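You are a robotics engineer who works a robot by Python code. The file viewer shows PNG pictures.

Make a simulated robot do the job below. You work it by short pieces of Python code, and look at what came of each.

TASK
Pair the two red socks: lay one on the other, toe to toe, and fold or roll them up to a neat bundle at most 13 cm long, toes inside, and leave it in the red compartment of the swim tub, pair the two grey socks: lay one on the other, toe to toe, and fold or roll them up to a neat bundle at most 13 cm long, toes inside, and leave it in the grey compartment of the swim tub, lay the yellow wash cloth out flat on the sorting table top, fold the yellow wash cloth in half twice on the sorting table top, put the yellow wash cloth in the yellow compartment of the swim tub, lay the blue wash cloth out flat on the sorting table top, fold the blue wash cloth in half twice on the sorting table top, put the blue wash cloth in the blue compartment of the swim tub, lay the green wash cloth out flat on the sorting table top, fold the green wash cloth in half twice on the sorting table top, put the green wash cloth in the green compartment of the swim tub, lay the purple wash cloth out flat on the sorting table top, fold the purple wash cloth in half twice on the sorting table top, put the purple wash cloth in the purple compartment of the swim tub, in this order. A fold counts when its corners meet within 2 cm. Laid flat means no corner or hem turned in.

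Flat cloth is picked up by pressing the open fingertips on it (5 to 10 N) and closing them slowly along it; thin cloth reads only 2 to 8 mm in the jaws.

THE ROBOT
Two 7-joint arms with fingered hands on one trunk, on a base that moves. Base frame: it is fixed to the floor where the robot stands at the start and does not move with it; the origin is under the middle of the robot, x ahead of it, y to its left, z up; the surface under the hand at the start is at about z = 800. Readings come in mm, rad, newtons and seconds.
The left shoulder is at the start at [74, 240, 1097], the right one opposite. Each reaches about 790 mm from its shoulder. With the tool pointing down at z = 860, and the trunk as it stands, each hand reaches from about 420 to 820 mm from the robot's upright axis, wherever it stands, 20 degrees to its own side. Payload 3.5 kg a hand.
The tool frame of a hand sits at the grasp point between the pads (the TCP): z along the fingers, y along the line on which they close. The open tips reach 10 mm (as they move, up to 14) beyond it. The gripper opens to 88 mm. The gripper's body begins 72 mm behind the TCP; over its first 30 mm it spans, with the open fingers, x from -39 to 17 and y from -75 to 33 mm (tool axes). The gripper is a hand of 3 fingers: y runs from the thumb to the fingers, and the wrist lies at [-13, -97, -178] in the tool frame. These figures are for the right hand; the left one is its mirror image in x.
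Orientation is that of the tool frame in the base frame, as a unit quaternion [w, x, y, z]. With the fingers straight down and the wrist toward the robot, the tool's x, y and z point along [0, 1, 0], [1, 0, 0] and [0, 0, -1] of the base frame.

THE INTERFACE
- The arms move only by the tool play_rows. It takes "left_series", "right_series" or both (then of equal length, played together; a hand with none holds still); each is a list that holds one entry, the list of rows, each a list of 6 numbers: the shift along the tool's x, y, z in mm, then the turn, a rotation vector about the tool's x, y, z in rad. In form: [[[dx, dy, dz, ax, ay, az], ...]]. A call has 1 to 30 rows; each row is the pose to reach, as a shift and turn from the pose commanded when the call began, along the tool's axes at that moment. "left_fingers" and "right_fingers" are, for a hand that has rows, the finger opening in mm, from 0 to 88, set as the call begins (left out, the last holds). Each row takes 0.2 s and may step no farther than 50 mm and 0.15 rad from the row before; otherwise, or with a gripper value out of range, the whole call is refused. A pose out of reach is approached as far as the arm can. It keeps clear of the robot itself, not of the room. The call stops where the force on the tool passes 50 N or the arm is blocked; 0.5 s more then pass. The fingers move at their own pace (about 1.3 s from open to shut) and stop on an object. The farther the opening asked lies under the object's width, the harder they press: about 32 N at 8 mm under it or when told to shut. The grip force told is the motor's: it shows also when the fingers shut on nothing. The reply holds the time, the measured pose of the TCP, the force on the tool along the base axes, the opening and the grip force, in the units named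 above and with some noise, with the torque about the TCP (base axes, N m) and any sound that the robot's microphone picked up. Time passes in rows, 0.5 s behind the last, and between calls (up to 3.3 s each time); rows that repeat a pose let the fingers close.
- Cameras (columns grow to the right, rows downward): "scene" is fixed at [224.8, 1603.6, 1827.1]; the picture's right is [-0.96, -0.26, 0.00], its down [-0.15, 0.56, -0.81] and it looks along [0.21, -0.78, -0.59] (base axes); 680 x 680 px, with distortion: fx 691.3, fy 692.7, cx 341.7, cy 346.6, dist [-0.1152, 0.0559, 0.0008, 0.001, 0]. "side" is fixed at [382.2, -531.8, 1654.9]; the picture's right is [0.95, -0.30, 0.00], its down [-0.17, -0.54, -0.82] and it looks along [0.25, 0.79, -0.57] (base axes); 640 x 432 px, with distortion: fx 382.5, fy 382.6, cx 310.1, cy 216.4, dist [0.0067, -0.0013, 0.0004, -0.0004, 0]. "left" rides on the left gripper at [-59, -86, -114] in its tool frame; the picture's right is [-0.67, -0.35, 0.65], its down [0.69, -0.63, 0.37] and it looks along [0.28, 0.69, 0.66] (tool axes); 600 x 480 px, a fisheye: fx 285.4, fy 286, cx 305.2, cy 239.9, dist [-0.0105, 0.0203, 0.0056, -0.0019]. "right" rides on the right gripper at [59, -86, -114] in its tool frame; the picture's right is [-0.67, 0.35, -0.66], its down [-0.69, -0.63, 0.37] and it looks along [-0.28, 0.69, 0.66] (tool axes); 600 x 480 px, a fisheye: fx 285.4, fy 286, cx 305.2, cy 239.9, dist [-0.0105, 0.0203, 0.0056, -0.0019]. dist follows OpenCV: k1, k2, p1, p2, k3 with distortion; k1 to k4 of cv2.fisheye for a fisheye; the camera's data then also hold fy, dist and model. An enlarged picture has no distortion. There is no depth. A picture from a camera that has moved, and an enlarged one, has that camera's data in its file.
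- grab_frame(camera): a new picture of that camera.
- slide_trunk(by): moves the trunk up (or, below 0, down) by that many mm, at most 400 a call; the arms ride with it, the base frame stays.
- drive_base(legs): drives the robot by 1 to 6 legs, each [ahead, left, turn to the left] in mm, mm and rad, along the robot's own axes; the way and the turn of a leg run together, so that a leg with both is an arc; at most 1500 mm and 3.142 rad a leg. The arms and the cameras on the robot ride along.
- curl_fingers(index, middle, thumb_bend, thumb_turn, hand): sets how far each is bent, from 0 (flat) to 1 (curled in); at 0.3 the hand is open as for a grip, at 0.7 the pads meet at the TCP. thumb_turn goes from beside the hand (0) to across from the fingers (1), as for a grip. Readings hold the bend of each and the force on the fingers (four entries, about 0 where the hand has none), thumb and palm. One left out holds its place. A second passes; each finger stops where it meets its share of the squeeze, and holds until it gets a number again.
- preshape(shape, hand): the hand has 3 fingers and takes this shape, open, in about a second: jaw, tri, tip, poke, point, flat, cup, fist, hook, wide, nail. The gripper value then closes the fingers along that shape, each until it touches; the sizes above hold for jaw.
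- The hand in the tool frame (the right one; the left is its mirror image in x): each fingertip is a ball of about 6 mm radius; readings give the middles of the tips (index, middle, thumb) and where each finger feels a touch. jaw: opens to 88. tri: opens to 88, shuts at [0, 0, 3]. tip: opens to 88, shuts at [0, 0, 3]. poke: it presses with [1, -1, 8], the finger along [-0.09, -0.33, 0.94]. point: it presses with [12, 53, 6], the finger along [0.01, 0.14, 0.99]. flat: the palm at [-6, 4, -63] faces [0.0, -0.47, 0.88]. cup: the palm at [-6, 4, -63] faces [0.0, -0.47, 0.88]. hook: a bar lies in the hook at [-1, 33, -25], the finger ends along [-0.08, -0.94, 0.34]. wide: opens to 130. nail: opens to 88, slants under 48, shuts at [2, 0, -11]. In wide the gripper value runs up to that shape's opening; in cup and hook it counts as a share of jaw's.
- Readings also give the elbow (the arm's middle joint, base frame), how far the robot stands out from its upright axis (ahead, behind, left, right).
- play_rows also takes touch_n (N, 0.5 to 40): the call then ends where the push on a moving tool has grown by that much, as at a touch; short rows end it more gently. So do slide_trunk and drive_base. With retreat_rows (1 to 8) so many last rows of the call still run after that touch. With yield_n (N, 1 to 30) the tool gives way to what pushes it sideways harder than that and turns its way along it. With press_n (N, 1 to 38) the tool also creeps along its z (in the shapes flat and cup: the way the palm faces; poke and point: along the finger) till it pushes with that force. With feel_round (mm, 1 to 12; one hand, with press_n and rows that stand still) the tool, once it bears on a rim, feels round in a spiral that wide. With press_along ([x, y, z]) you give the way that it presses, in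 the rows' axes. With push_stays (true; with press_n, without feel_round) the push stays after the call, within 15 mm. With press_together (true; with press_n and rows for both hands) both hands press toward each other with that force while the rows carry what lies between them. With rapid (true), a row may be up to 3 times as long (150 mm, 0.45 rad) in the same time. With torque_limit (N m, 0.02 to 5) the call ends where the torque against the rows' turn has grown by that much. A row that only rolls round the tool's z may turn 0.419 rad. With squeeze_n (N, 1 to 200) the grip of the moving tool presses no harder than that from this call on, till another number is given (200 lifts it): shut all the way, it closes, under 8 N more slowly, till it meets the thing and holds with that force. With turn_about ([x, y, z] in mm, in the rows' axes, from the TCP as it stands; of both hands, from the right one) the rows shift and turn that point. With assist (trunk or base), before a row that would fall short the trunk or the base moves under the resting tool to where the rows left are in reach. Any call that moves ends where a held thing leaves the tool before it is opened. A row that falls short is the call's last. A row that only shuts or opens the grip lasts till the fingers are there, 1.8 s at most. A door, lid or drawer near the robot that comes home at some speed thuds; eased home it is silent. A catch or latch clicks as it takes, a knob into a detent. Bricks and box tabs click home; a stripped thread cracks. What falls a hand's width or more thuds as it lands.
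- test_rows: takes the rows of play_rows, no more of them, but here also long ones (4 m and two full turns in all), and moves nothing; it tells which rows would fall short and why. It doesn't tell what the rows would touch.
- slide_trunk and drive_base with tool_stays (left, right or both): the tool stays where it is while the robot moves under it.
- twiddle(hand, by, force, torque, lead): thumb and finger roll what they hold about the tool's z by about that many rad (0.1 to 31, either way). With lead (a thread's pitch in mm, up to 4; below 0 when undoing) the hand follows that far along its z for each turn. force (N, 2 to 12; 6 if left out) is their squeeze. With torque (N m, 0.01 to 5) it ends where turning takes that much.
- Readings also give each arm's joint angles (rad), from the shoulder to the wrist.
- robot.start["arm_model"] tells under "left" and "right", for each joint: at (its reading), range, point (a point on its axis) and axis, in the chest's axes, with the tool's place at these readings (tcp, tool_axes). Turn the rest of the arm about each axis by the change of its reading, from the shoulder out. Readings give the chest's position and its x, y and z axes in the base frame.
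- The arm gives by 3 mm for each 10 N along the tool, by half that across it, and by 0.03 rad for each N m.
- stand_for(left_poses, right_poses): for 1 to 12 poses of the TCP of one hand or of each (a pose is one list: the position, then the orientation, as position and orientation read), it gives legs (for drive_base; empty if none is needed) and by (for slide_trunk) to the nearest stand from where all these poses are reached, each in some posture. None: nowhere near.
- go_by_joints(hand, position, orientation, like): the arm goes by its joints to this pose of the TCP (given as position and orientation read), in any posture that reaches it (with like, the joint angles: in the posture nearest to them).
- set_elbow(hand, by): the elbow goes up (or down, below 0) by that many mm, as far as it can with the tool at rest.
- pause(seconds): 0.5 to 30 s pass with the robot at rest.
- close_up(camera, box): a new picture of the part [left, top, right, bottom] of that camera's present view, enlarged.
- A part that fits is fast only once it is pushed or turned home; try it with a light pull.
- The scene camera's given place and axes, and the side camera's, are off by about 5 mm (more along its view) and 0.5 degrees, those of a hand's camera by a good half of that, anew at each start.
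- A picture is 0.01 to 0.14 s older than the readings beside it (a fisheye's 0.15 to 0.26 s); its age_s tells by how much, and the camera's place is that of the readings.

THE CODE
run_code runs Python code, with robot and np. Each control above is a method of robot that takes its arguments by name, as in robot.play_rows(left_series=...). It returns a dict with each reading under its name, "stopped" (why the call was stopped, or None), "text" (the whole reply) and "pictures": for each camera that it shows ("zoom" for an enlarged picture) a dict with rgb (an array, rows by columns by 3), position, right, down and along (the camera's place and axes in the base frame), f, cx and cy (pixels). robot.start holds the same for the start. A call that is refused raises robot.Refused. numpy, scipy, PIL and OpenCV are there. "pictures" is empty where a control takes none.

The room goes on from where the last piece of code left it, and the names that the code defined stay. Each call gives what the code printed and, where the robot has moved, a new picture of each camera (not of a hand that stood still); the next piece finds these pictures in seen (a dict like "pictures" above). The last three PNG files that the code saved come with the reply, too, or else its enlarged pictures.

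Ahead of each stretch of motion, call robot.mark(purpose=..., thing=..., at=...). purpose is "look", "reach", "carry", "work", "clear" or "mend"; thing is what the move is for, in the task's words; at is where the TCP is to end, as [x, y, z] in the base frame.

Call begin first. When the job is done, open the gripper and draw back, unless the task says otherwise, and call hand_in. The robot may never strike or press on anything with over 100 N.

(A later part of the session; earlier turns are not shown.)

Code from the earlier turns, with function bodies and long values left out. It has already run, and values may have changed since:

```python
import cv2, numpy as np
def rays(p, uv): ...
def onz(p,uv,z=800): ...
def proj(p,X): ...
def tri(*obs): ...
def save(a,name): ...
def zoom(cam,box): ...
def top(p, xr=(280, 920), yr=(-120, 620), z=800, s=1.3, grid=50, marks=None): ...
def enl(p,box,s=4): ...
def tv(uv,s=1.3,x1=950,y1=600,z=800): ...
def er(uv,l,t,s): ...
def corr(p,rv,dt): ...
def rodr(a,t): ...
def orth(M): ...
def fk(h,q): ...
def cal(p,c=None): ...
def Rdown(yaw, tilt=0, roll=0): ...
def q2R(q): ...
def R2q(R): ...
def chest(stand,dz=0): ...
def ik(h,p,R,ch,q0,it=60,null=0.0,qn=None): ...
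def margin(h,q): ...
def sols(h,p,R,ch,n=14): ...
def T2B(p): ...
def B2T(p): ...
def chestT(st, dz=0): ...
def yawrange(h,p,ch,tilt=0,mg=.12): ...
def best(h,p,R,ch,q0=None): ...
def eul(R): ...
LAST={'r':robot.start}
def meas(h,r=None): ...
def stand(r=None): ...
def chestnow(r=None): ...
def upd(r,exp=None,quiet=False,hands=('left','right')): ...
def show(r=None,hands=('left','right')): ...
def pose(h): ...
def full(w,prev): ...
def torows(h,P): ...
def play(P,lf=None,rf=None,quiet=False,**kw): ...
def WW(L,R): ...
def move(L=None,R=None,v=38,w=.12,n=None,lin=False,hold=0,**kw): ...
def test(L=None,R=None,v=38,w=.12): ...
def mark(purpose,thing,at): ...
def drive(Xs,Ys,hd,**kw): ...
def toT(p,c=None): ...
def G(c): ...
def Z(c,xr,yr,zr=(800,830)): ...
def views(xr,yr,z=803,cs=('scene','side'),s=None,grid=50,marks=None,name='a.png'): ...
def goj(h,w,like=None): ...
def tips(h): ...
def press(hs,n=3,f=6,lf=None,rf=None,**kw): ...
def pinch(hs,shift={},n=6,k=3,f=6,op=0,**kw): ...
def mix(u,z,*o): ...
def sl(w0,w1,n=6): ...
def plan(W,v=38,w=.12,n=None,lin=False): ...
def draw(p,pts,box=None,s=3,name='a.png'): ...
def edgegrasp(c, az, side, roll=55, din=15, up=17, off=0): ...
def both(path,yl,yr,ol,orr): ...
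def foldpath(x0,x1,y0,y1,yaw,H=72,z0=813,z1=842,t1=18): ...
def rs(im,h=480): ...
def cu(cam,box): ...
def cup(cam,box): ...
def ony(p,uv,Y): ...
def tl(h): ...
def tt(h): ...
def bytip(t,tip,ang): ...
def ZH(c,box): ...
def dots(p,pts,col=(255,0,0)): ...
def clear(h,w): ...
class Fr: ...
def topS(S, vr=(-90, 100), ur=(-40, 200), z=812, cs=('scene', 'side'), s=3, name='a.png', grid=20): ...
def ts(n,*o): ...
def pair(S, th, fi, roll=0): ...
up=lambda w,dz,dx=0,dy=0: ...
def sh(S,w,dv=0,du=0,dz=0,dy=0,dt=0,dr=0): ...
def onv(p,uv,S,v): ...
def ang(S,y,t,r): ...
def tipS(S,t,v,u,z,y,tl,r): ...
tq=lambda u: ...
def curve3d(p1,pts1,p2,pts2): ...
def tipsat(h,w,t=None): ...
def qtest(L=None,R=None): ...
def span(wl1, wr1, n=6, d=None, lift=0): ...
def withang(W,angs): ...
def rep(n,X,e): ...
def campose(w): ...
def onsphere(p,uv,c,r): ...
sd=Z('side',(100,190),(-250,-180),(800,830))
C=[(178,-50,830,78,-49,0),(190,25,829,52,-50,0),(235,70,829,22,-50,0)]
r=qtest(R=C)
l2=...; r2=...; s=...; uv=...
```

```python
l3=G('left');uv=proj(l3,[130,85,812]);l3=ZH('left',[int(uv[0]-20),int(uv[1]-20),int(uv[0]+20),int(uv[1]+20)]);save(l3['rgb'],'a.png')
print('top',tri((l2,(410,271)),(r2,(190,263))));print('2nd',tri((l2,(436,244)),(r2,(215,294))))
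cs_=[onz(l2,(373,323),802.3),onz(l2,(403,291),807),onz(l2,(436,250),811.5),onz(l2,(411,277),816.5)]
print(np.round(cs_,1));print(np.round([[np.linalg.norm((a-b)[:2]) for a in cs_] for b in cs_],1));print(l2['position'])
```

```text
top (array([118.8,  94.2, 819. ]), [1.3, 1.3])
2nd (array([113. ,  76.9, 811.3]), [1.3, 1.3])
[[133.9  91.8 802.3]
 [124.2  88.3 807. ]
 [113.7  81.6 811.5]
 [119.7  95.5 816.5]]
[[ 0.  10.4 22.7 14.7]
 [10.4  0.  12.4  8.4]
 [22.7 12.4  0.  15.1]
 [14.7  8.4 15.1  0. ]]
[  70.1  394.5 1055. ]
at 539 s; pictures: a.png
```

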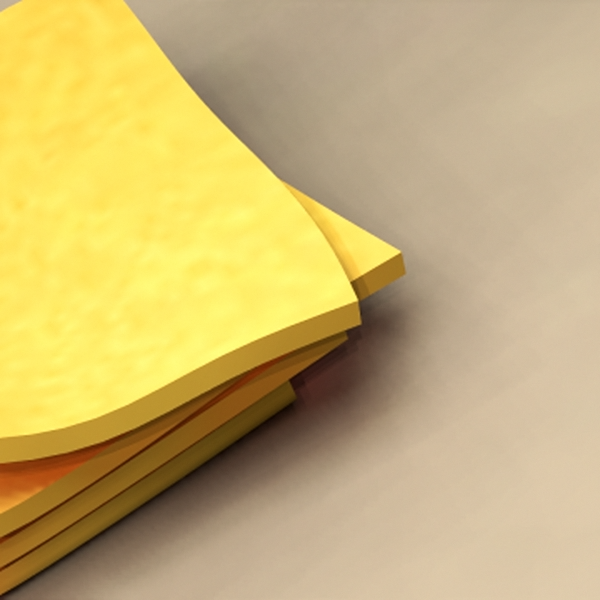

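```python
A=[(232,55,880,15,-35,0),(225,-30,930,-15,-15,0),(205,-220,935,-60,-3,0),(185,-375,922,-88,0,0),(180,-415,880,-90,0,0),(180,-412,850,-90,4,0)]
B=[(180,-372,846,-90,18,0),(180,-335,842,-90,38,0),(180,-285,839,-90,46,0),(180,-200,837,-90,46,0),(185,-120,836,-85,45,0)]
print(qtest(R=A))
def qtest2(R=None,L=None):
    # long path, coarse rows
    a={}
    for h,W in WW(L,R).items(): a[h+'_series']=[torows(h,np.array([full(w,np.zeros(6)) for w in W]))]
    t=robot.test_rows(**a);return '\n'.join(x for x in t['text'].split('\n') if 'fingertips at' not in x)[:400]
print(qtest2(R=A+B))
q=np.array(LAST['r']['right_joint angles'])
for w in A+B:
    q,e,Ps=best('right',w[:3],Rdown(*w[3:]),chestnow(),q0=q);print(q.round(1),round(e,1),Ps[3].round(0),clear('right',w)[3].round(0))
```

```text
every row is in reach
right hand would fall short: row 7, 8, 9, 10, 11 (row 7: joint 7 at its end (1 is at the shoulder); short by 16.0 mm and 0.105 rad; another posture of the arm reaches the last pose; with assist the robot looks for a place from which the rows are in reach)
[ 1.6  0.7 -1.3  1.4  2.1 -1.8  1.4] 0.0 [  95. -188. 1096.] [ 257.   48. 1081.]
[ 1.7  1.1 -1.4  1.9  1.8 -1.7  2.1] 0.0 [  50. -287. 1155.] [ 176.  -30. 1127.]
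[ 1.7  1.4 -1.5  2.1  1.8 -2.   2.7] 0.0 [ -32. -363. 1180.] [ 150. -151. 1118.]
[ 1.5  1.6 -1.4  1.8  1.8 -2.   2.8] 0.0 [ -84. -394. 1170.] [ 169. -279. 1100.]
[ 1.3  1.6 -1.3  1.8  1.7 -1.9  2.7] 0.0 [ -92. -402. 1147.] [ 167. -318. 1058.]
[ 1.1  1.6 -1.3  1.8  1.6 -1.9  2.8] 0.0 [ -82. -400. 1125.] [ 167. -303. 1021.]
[ 1.5  1.4 -1.8  1.8  1.7 -2.1  3. ] 70.9 [ -28. -369. 1140.] [ 167. -225.  985.]
[ 2.1  0.7 -2.6  1.8  1.9 -1.8  3. ] 247.0 [  84. -179. 1206.] [ 167. -149.  923.]
[ 2.2  0.1 -2.6  1.9  2.2 -1.4  3. ] 445.5 [  66.    1. 1204.] [167. -90. 893.]
[ 2.3 -0.1 -2.6  1.8  2.6 -1.4  3. ] 386.2 [  30.   67. 1189.] [167.  -5. 891.]
[ 2.3 -0.3 -2.6  1.7  2.7 -1.5  3. ] 319.2 [   5.   99. 1176.] [155.  73. 893.]
at 539 s; pictures: scene, side
```

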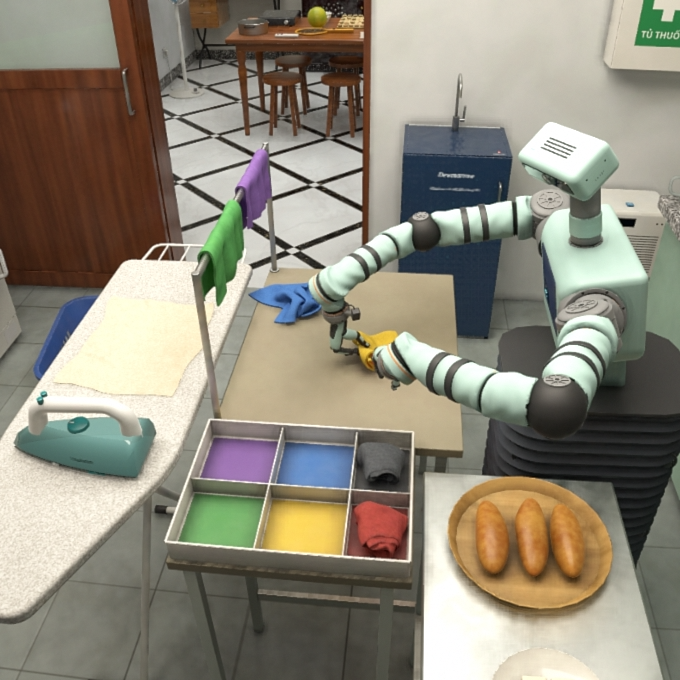

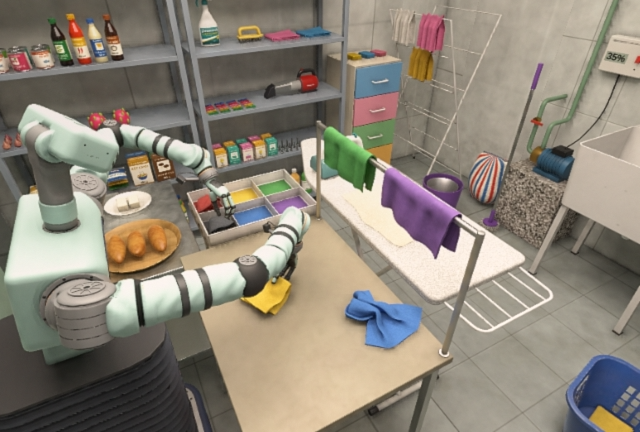

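```python
A=[(228,55,880,28,-35,0),(215,-40,932,50,-14,0),(190,-230,935,80,-2,0),(172,-370,922,90,0,0),(170,-405,880,90,0,0),(170,-403,848,90,-4,0)]
B=[(170,-364,845,90,-16,0),(170,-338,851,90,-50,0),(170,-308,860,90,-78,0),(170,-255,858,90,-81,0),(172,-200,853,90,-77,0),(176,-150,834,88,-54,0)]
print(qtest2(R=A+B))
q=np.array(LAST['r']['right_joint angles'])
for w in A+B:
    q,e,Ps=best('right',w[:3],Rdown(*w[3:]),chestnow(),q0=q)
    Rm=Rdown(*w[3:]);kn=[(np.array(w[:3])+Rm@np.array(p_))[2].round(0) for p_ in([0,35,-22],[0,50,-55],[0,33,-72])]
    print(q.round(1),round(e,1),Ps[3].round(0),kn)
s=Z('scene',(200,340),(30,130),(800,900))
# outline of the back of the fingers in the tool frame
p0,R0=meas('right');pts=[p0+R0@np.array([5,y,z]) for y in(0,20,40,60) for z in(0,-20,-40,-60,-80)]
save(dots(s,pts),'a.png')
```

```text
every row is in reach
[ 1.6  0.6 -1.3  1.4  2.1 -1.8  1.2] 0.0 [  96. -185. 1092.] [np.float64(878.0), np.float64(896.0), np.float64(920.0)]
[ 1.4  1.1 -1.   1.9  1.9 -1.5  0.6] 0.0 [  27. -321. 1099.] [np.float64(945.0), np.float64(973.0), np.float64(994.0)]
[ 0.8  1.4 -0.5  1.7  2.5 -1.6 -0.5] 0.0 [ -87. -402. 1084.] [np.float64(956.0), np.float64(988.0), np.float64(1006.0)]
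[ 0.8  1.4 -0.4  1.2  2.8 -2.1 -0.9] 0.0 [ -95. -404. 1077.] [np.float64(944.0), np.float64(977.0), np.float64(994.0)]
[ 0.7  1.3 -0.3  1.   2.7 -2.2 -1. ] 0.0 [ -85. -397. 1052.] [np.float64(902.0), np.float64(935.0), np.float64(952.0)]
[ 0.7  1.3 -0.3  1.   2.6 -2.1 -1. ] 0.0 [ -89. -395. 1034.] [np.float64(868.0), np.float64(899.0), np.float64(918.0)]
[ 0.6  1.4 -0.4  1.4  2.4 -1.9 -0.9] 0.0 [-104. -405. 1051.] [np.float64(857.0), np.float64(884.0), np.float64(905.0)]
[ 1.   1.4 -0.9  1.8  1.9 -1.8 -0.4] 0.0 [ -68. -394. 1092.] [np.float64(838.0), np.float64(848.0), np.float64(872.0)]
[ 1.4  1.2 -1.5  1.8  1.8 -2.2  0.2] 0.0 [   4. -345. 1110.] [np.float64(830.0), np.float64(823.0), np.float64(843.0)]
[ 1.6  1.1 -1.8  1.8  2.  -2.2  0.3] 0.0 [  44. -300. 1126.] [np.float64(827.0), np.float64(817.0), np.float64(837.0)]
[ 1.7  1.  -1.8  1.8  2.  -2.1  0.4] 0.0 [  65. -267. 1130.] [np.float64(824.0), np.float64(817.0), np.float64(837.0)]
[ 1.5  1.  -1.5  1.8  2.  -1.9  0.2] 0.0 [  47. -296. 1105.] [np.float64(819.0), np.float64(826.0), np.float64(850.0)]
at 539 s; pictures: scene, side, a.png
```

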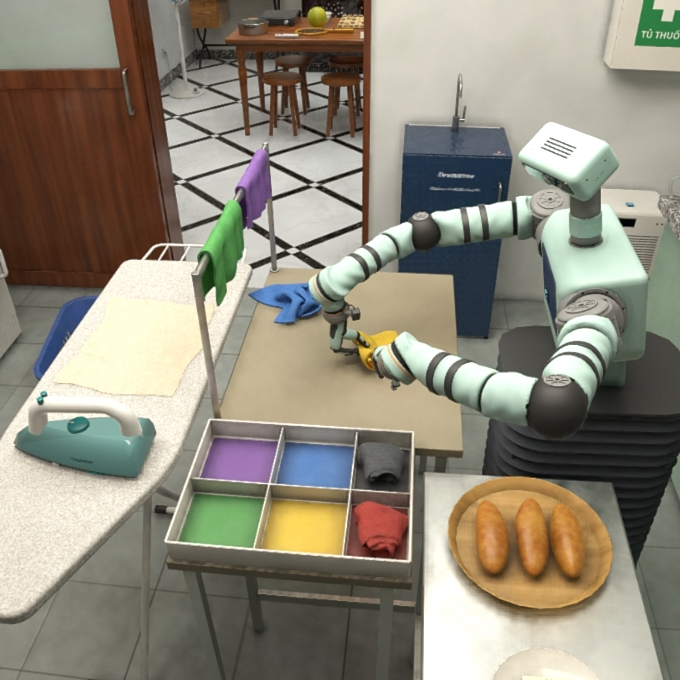

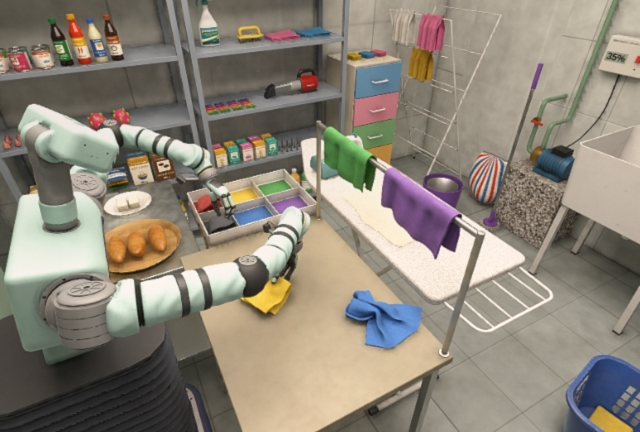

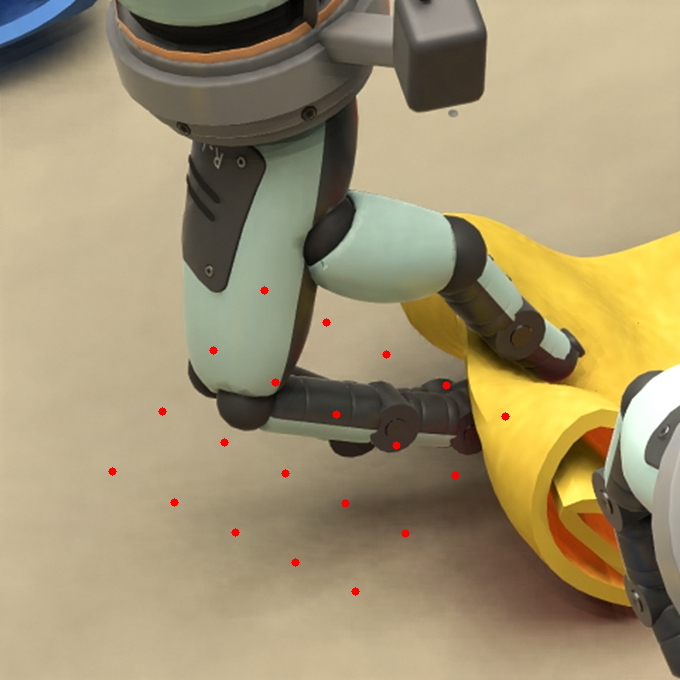

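```python
B=[(170,-368,845,90,-16,0),(170,-346,843,90,-52,0),(170,-330,845,90,-84,0),(170,-262,845,90,-86,0),(172,-205,843,90,-80,0)]
r=qtest2(R=A+B);print(r)
if r.startswith('every'):
    mark('mend','yellow wash cloth',B[-1])
    move(R=A,v=45,w=.13,quiet=True)
    move(R=B,v=22,w=.12)
    r2=ZH('right',[80,180,380,480]);sd=Z('side',(100,250),(-310,-190),(800,850));s=Z('scene',(90,250),(-310,-190),(800,850))
    save(r2['rgb'],'a.png');save(sd['rgb'],'b.png');save(s['rgb'],'c.png')
```

```text
every row is in reach
t 548.6 stopped: None
  R [ 173.1 -205.7  840.6] [ 92.2 -80.5   2. ] F [1.2 0.2 0. ] open 0.2 grip 32.0 q [ 1.4  0.9 -1.5  1.8  2.1 -2.4  0.6]
  > right joints allow a turn about the tool's z of: [1.92, -1.047]
at 549 s; pictures: scene, right, side, a.png, b.png, c.png
```

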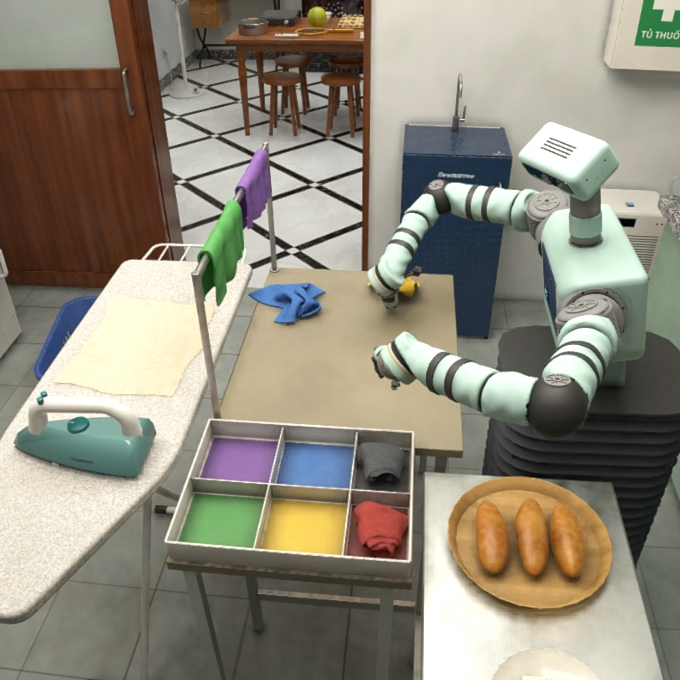

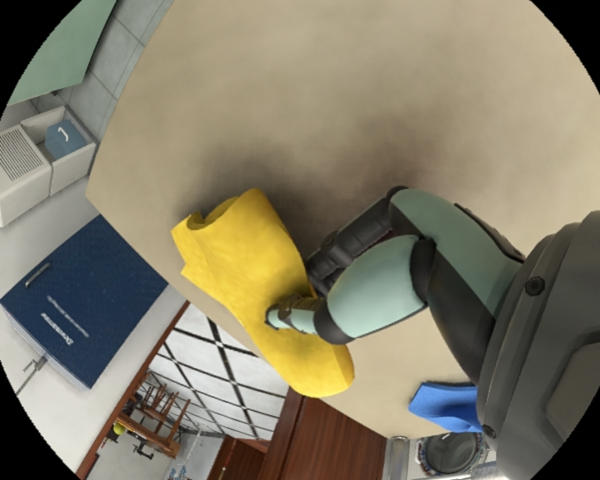

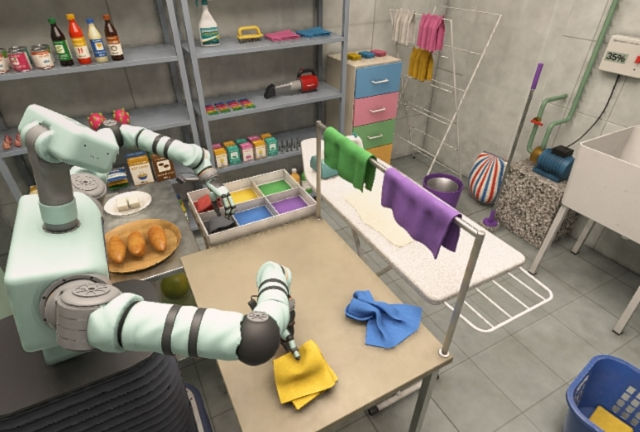

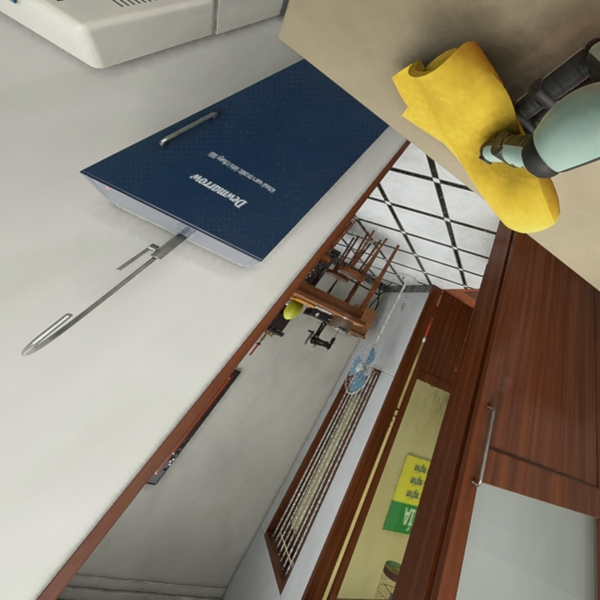

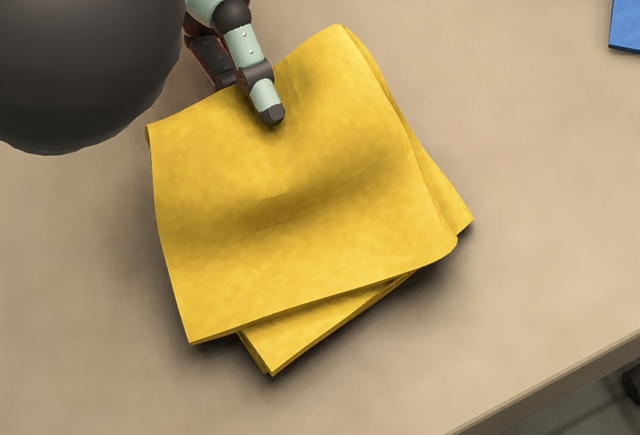

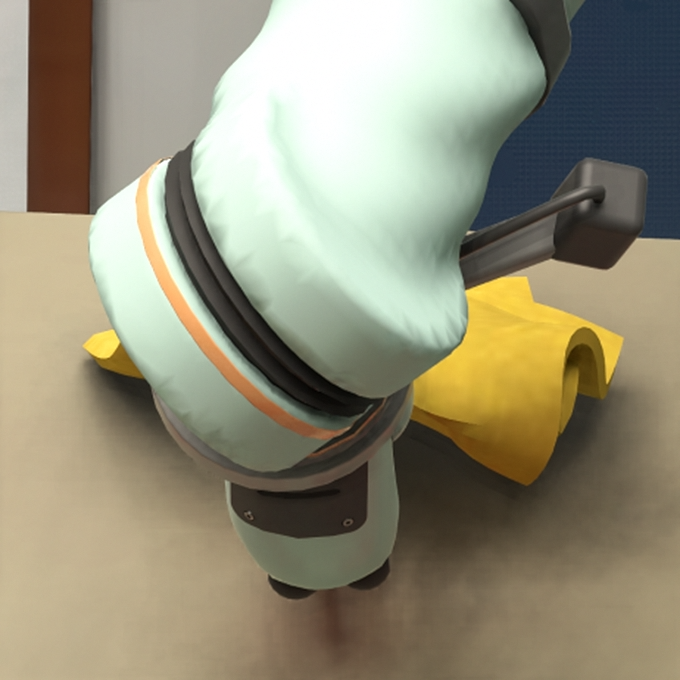

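```python
print('top',tri((sd,(190,342)),(s,(623,338))));print('2nd',tri((sd,(273,371)),(s,(527,277))))
print('3rd',onz(sd,(267,374),806));print('far low',onz(sd,(473,221),806),'far up',onz(sd,(456,243),815))
print('spine near',tri((sd,(147,126)),(s,(528,484))))
l2=G('left');uv=proj(l2,[110,-260,815]);l2=ZH('left',[int(uv[0]-22),int(uv[1]-22),int(uv[0]+22),int(uv[1]+22)]);r2=ZH('right',[150,180,280,310])
save(np.concatenate([l2['rgb'],r2['rgb']],1),'a.png')
```

```text
top (array([  96.3, -275.6,  815.4]), [0.3, 0.3])
2nd (array([ 123.3, -305. ,  815.9]), [0.4, 0.4])
3rd [ 122.8 -300.1  806. ]
far low [ 242.3 -279.   806. ] far up [ 226.4 -289.6  815. ]
spine near (array([ 120.1, -174.6,  830.1]), [0.9, 0.9])
at 549 s; pictures: a.png
```

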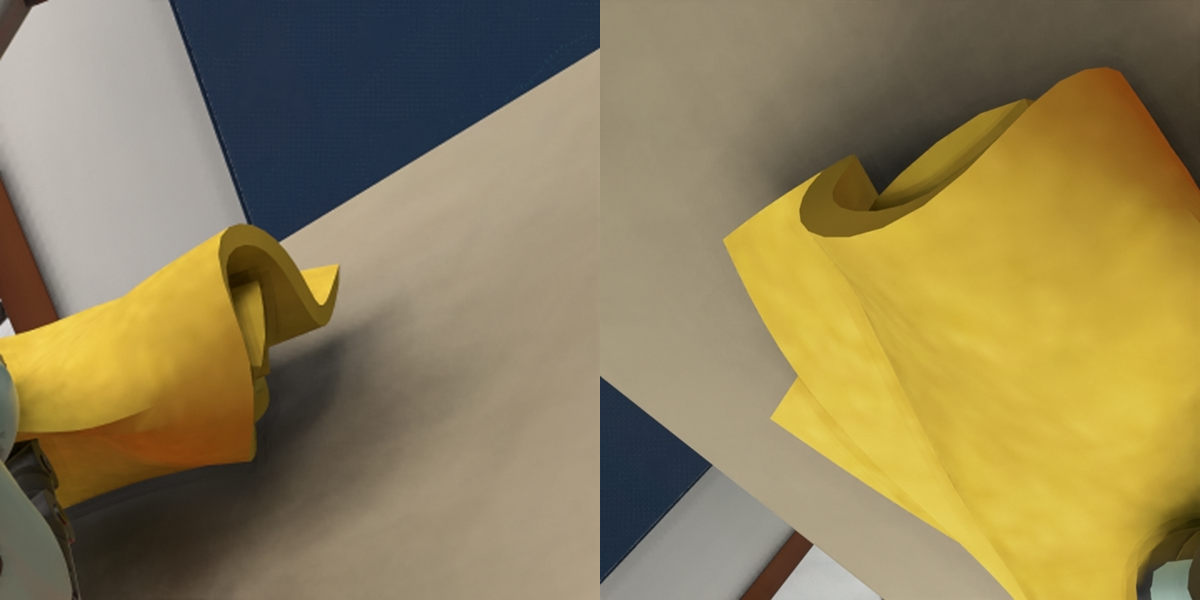

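```python
C=[(174,-165,856,90,-62,0),(176,-105,866,90,-50,0)]
r=qtest(R=C);print(r)
if r.startswith('every'):
    move(R=C,v=22,w=.11)
    sd=Z('side',(100,250),(-220,-90),(800,870));l2=G('left');uv=proj(l2,[115,-150,830]);l2=ZH('left',[int(uv[0]-30),int(uv[1]-30),int(uv[0]+30),int(uv[1]+30)]);r2=ZH('right',[110,170,310,370])
    save(np.concatenate([l2['rgb'],r2['rgb']],1),'a.png');save(sd['rgb'],'b.png')
```

```text
every row is in reach
t 550.6 stopped: None
  R [ 173.7 -105.9  866. ] [ 90.1 -50.1  -0. ] F [-0.2 -0.4  0.1] open 0.2 grip 32.0 q [ 1.4  1.  -1.2  1.9  2.1 -2.2  0.4]
  > right joints allow a turn about the tool's z of: [2.094, -1.047]
at 551 s; pictures: scene, right, side, a.png, b.png
```

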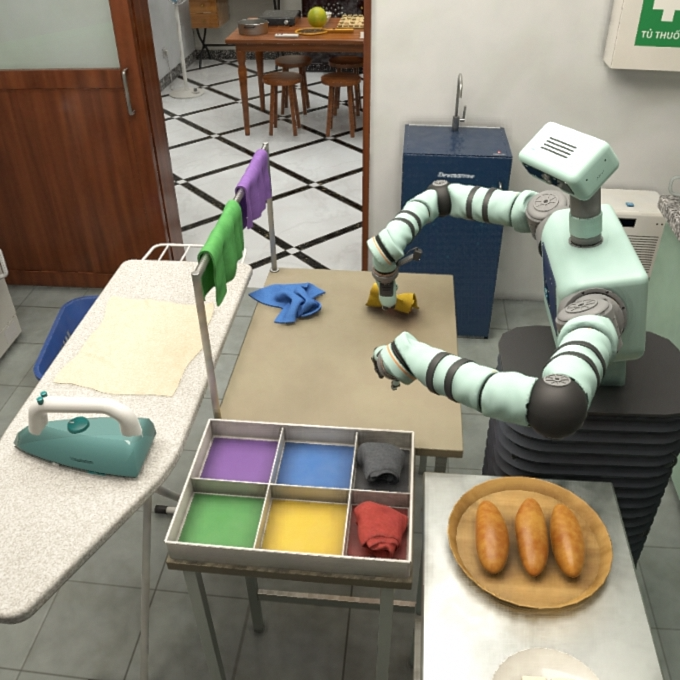

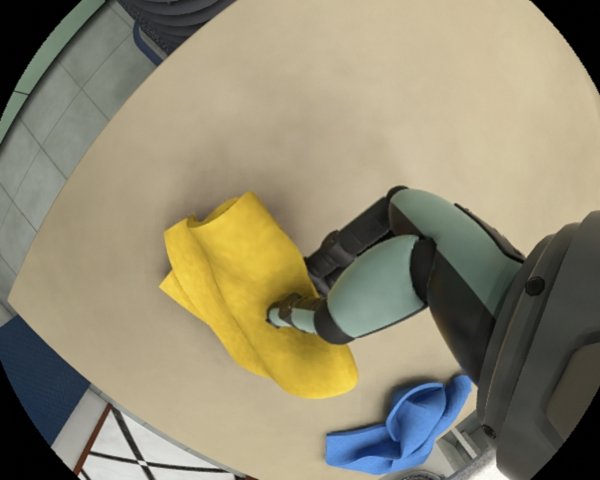

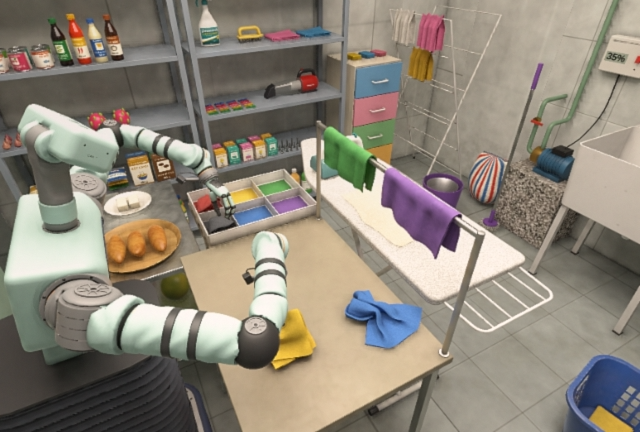

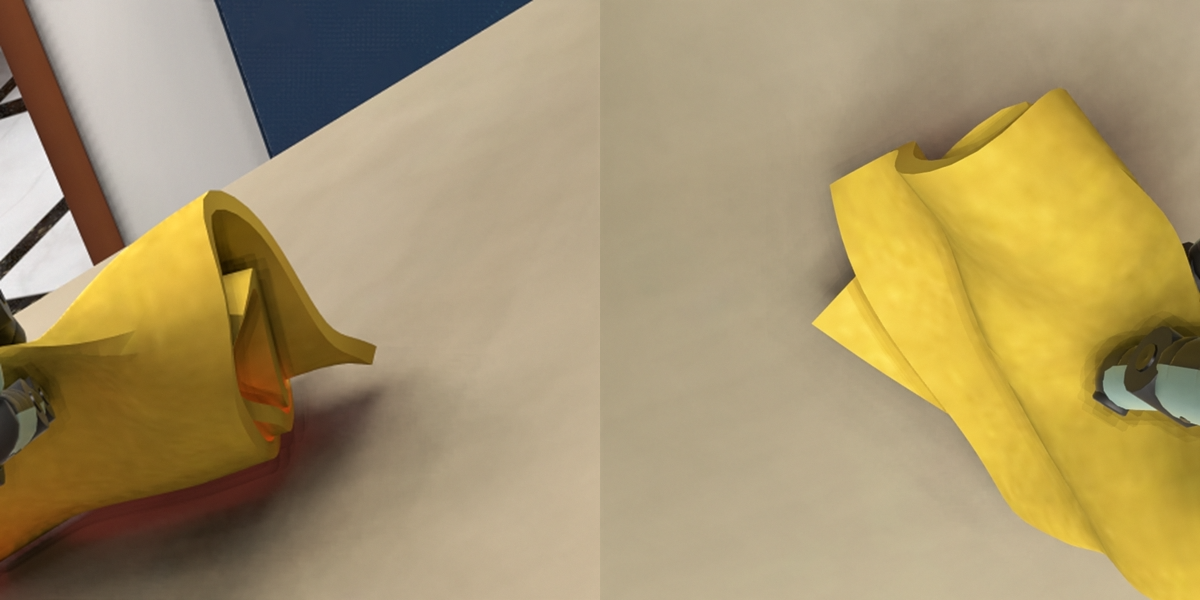

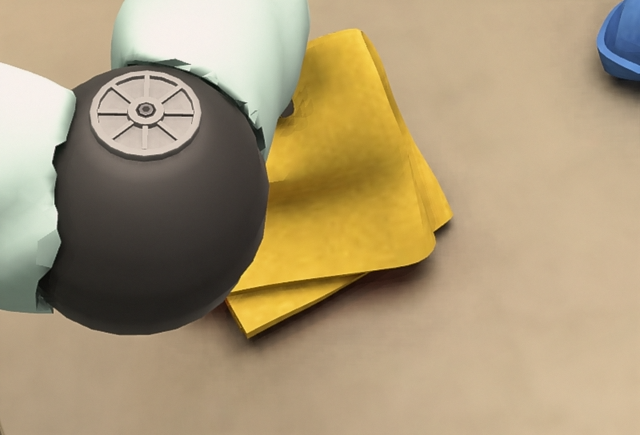

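```python
C=[(177,-50,845,82,-51,0),(186,15,832,60,-52,0),(220,62,829,35,-52,0)]
r=qtest(R=C);print(r)
if r.startswith('every'):
    mark('mend','yellow wash cloth',C[-1])
    move(R=C,v=26,w=.11)
    r2=ZH('right',[90,170,330,410]);l2=G('left')
    uv=proj(l2,[150,70,815]);l2=ZH('left',[int(uv[0]-50),int(uv[1]-50),int(uv[0]+50),int(uv[1]+50)]);sd=Z('side',(90,260),(-50,120),(800,850))
    save(np.concatenate([l2['rgb'],r2['rgb']],1),'a.png');save(sd['rgb'],'b.png')
```

```text
every row is in reach
t 553.5 stopped: None
  R [222.   62.9 828. ] [ 34.9 -52.   -0.2] F [-0.3 -0.1  0.8] open 0.2 grip 32.1 q [ 1.6  0.4 -1.4  1.   2.3 -2.   1. ]
  > right joints allow a turn about the tool's z of: [1.396, -0.698]
at 553 s; pictures: scene, right, side, a.png, b.png
```

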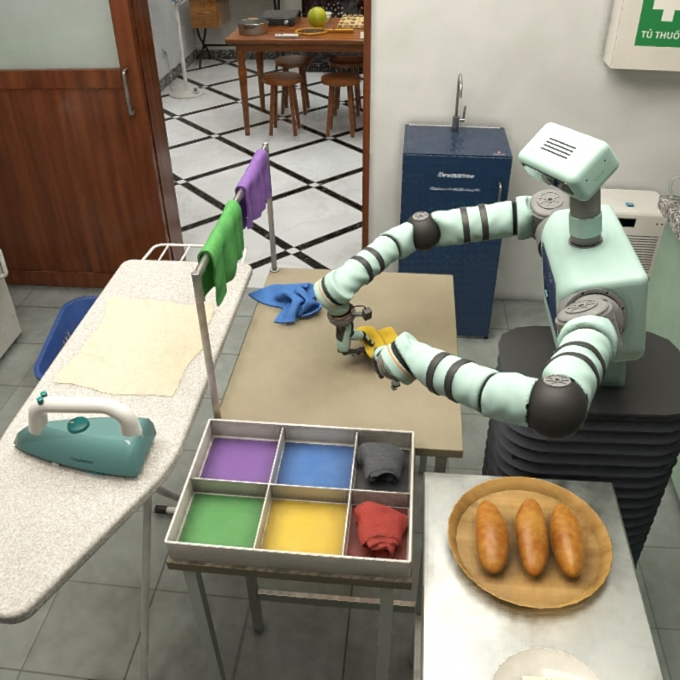

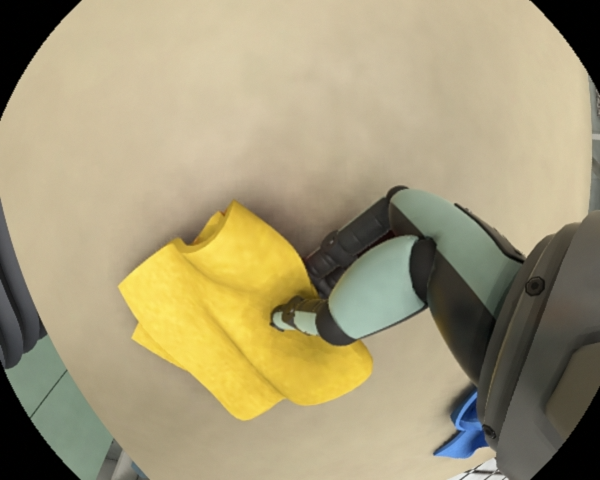

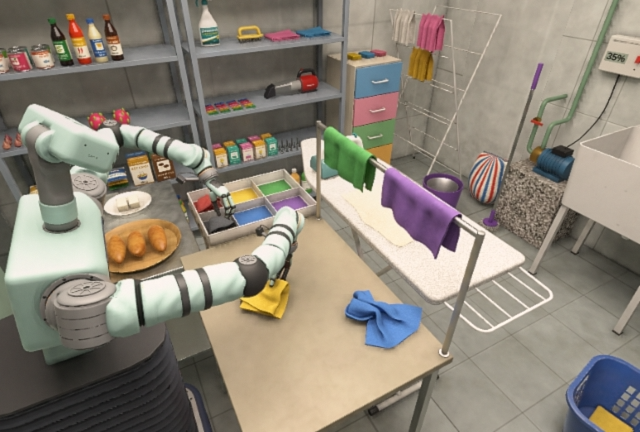

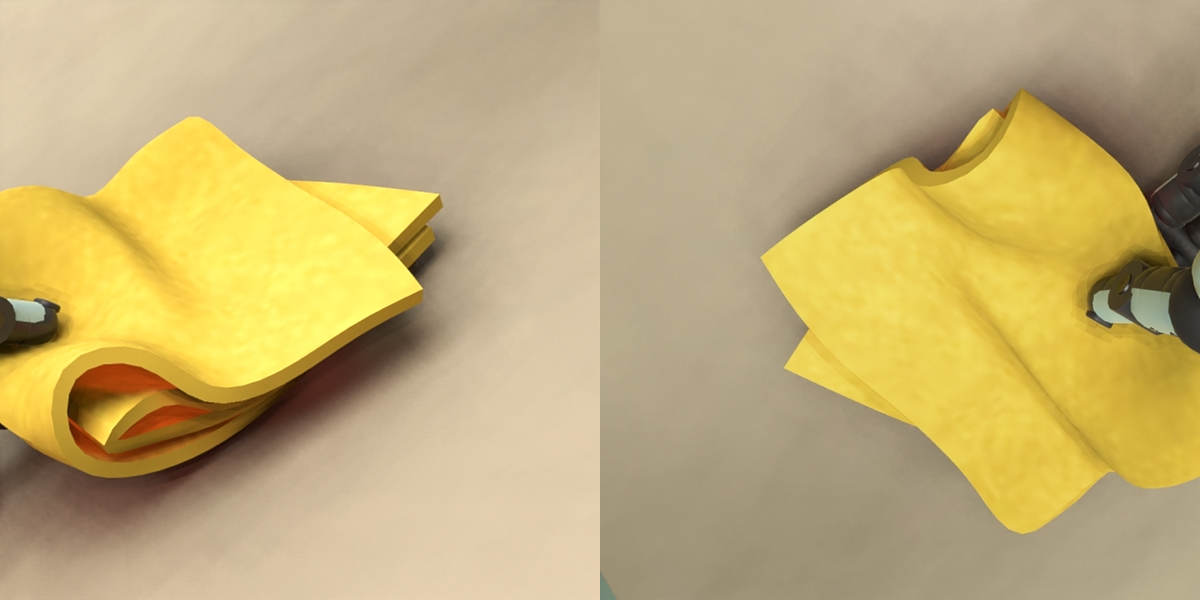

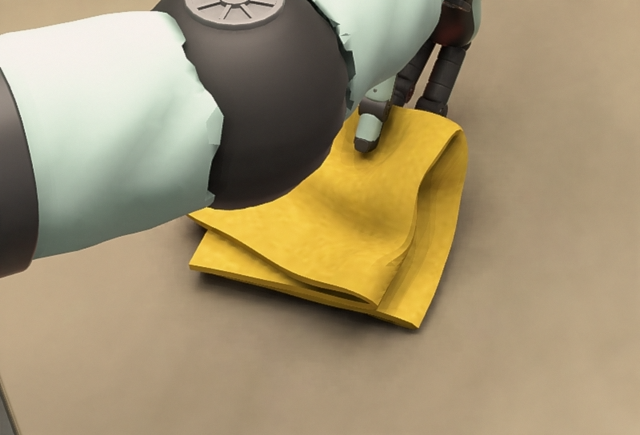

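```python
l3=G('left');uv=proj(l3,[115,55,812]);l3=ZH('left',[int(uv[0]-20),int(uv[1]-20),int(uv[0]+20),int(uv[1]+20)]);save(l3['rgb'],'a.png')
print('top',tri((l2,(422,291)),(r2,(162,258))));print('2nd',tri((l2,(441,194)),(r2,(184,367)),(sd,(189,265))))
print('3rd',onz(l2,(433,233),807));print('far',onz(sd,(418,327),806),onz(sd,(378,306),817))
```

```text
top (array([110.9,  76.5, 814.8]), [0.2, 0.2])
2nd (array([103.6,  38. , 814.1]), [0.8, 0.7, 0.3])
3rd [107.4  43.2 807. ]
far [193.9 -46.8 806. ] [178.3 -34.1 817. ]
at 553 s; pictures: a.png
```

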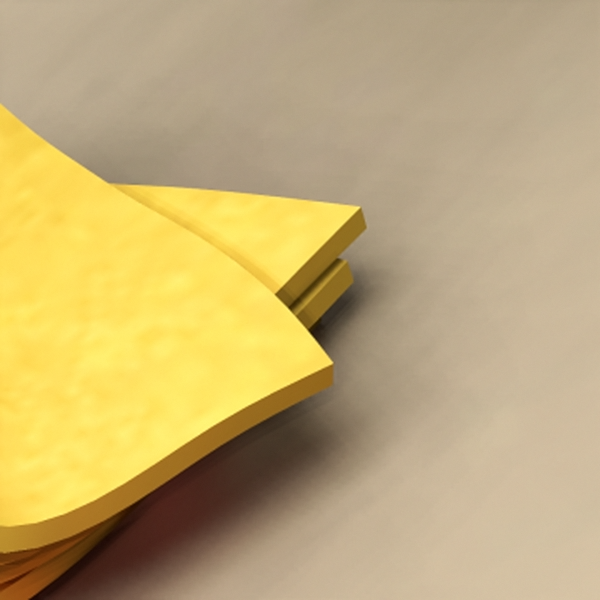

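```python
WR=[(212,55,880,28,-35,0),(200,45,935,16,-12,0),(192,40,965,8,-3,0)]
WL=[(165,280,955,-38,7,-28),(170,215,935,-12,2,-55),(172,160,915,8,0,-70)]
r=qtest(L=WL,R=WR);print(r)
if r.startswith('every'):
    mark('mend','yellow wash cloth',WL[-1])
    move(L=WL,R=WR,lf=76,v=30,w=.12,hold=2)
    l2=ZH('left',[230,130,470,370]);r2=ZH('right',[90,150,390,450]);s=Z('scene',(130,240),(60,130),(850,990));sd=Z('side',(130,240),(-20,130),(850,990))
    save(np.concatenate([l2['rgb'],r2['rgb']],1),'a.png');save(s['rgb'],'b.png');save(sd['rgb'],'c.png')
```

```text
every row is in reach
t 556.9 stopped: None
  L [172.7 159.7 914.3] [  8.1   0.3 -69.8] F [ 0.5 -0.6  0. ] open 76.5 grip 0.0 q [ 1.8  1.1 -2.1  2.3  2.2  1.   0.2]
  R [192.5  39.2 964.7] [ 8.1 -3.  -0.2] F [ 0.1  0.4 -0.5] open 0.2 grip 31.4 q [ 1.7  1.  -1.2  2.1  1.6 -1.8  2. ]
  > left joints allow a turn about the tool's z of: [4.887, -2.269] | right joints allow a turn about the tool's z of: [1.571, -2.269]
at 558 s; pictures: scene, right, left, side, a.png, b.png, c.png
```

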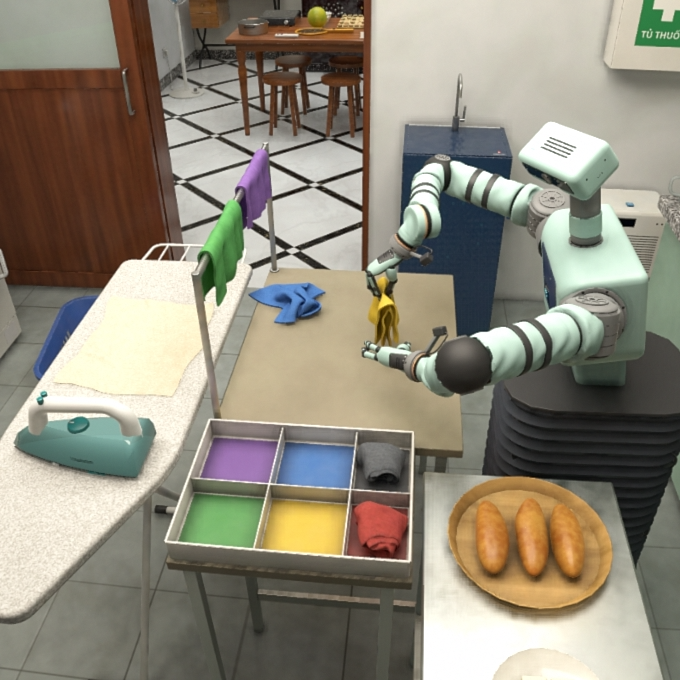

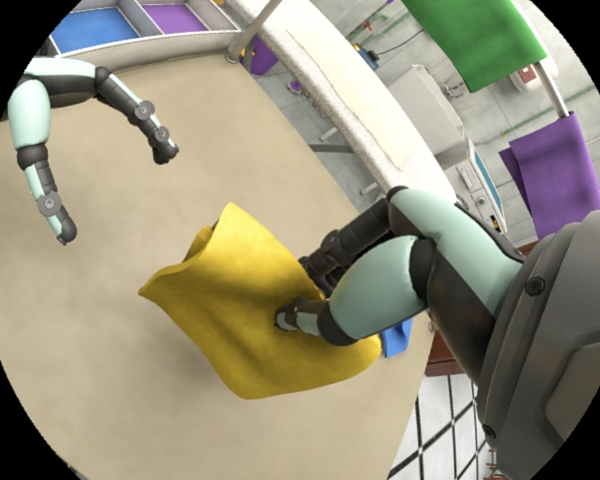

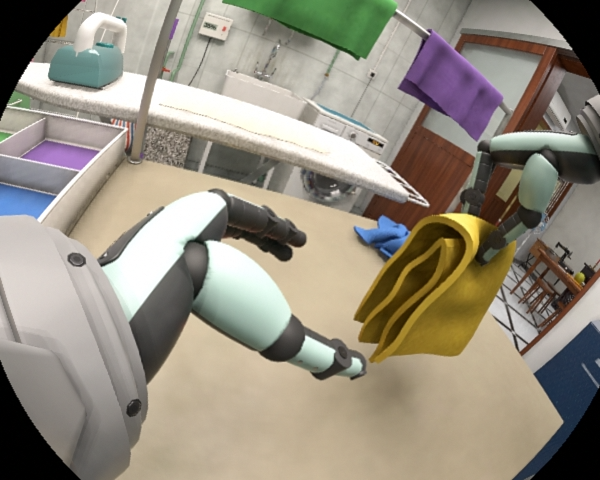

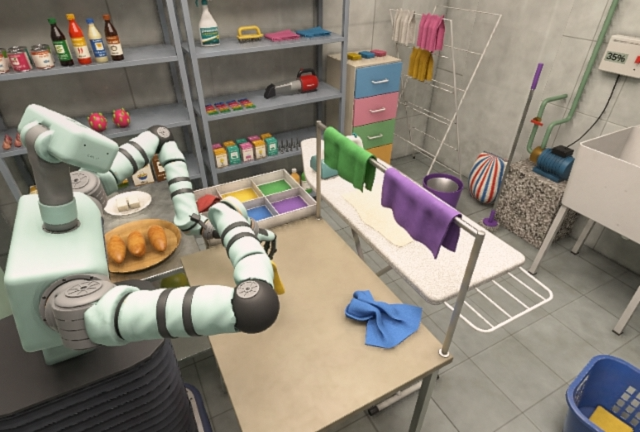

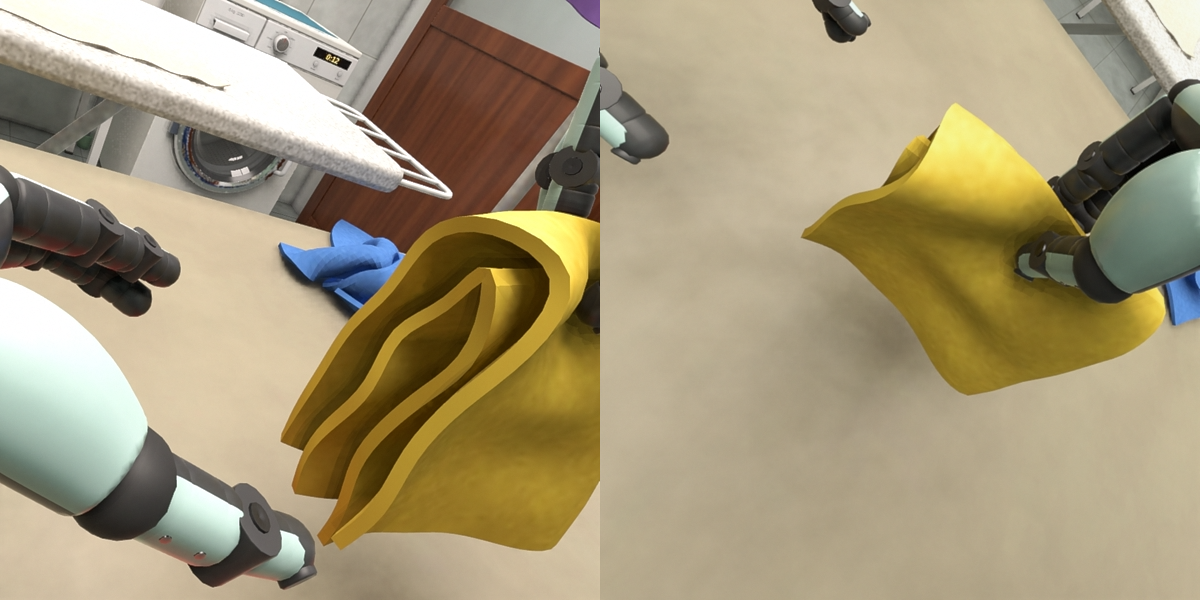

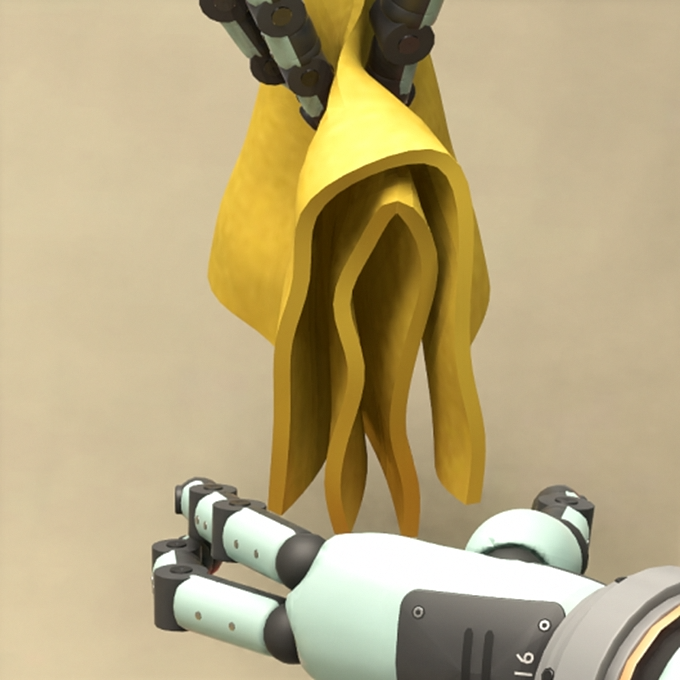

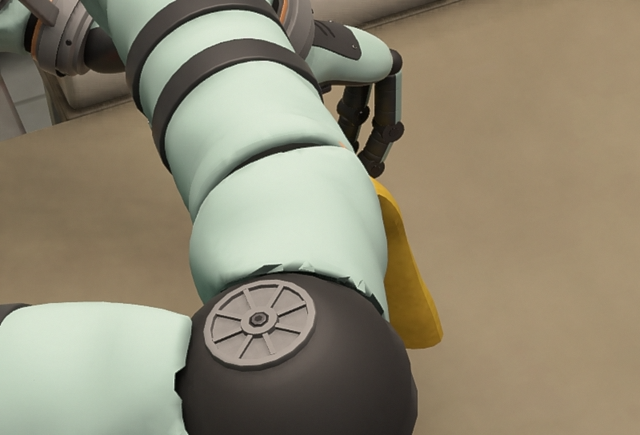

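```python
S2=Fr(tuple(meas('right')[0][:2]),8)
def rep2(n,X,e): print(n,np.r_[S2.inv(X),X[2]].round(1),e)
rep2('f-outer',*tri((l2,(284,440)),(s,(276,513))))
rep2('f-inner',*tri((l2,(296,491)),(s,(341,540))))
rep2('t-inner',*tri((l2,(324,542)),(s,(408,540))))
rep2('t-outer',*tri((l2,(337,545)),(s,(474,503)),(r2,(203,236))))
rep2('outer spine',*tri((l2,(495,228)),(s,(400,157))))
rep2('inner spine',*tri((l2,(487,273)),(s,(397,208))))
for nm,a_,b_ in [('fi',(296,491),[(341,y) for y in(520,600)]),('ti',(324,542),[(408,y) for y in(520,600)])]:
    for X,e,d in curve3d(l2,[a_],s,b_): rep2(nm,X,(e,d))
print([np.r_[S2.inv(t),t[2]].round(0) for t in tips('left')])
```

```text
f-outer [ 14.7  44.8 859.4] [0.5, 0.5]
f-inner [ -2.7  44.3 850.3] [1.1, 1.1]
t-inner [-21.3  39.1 845.6] [0.9, 0.9]
t-outer [-35.2  62.8 873.6] [0.9, 0.2, 0.7]
outer spine [-10.3  64.4 979.6] [3.2, 3.2]
inner spine [-12.1  60.8 965.6] [0.4, 0.4]
fi [ -2.9  44.6 852.1] (0.0, array([341. , 531.3]))
ti [-21.5  39.7 847.2] (0.0, array([408. , 532.9]))
[array([ 41., 116., 918.]), array([ 41., 122., 905.]), array([-49., 120., 914.])]
at 558 s; pictures: none, as the robot has not moved
```

```python
rep2('t-far',*tri((r2,(367,393)),(l2,(548,548)),(s,(489,292))))
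rep2('f-far',*tri((s,(209,278)),(sd,(441,341))))
rep2('far spine',*tri((r2,(565,325)),(sd,(380,183))))
print(tt('right'))
l3=ZH('left',[350,260,520,400]);s3=Z('scene',(130,240),(-30,130),(840,990))
save(l3['rgb'],'a.png');save(s3['rgb'],'b.png')
```

```text
t-far [-49.8 -52.6 865.1] [1.9, 2.2, 4.0]
f-far [ 24.  -58.2 864.1] [1.2, 1.2]
far spine [ -8. -52. 989.] [5.4, 5.4]
[[  5.6   0.9   2.7]
 [ -8.9   2.3   5. ]
 [ -1.1 -16.3   3. ]]
at 558 s; pictures: a.png, b.png
```

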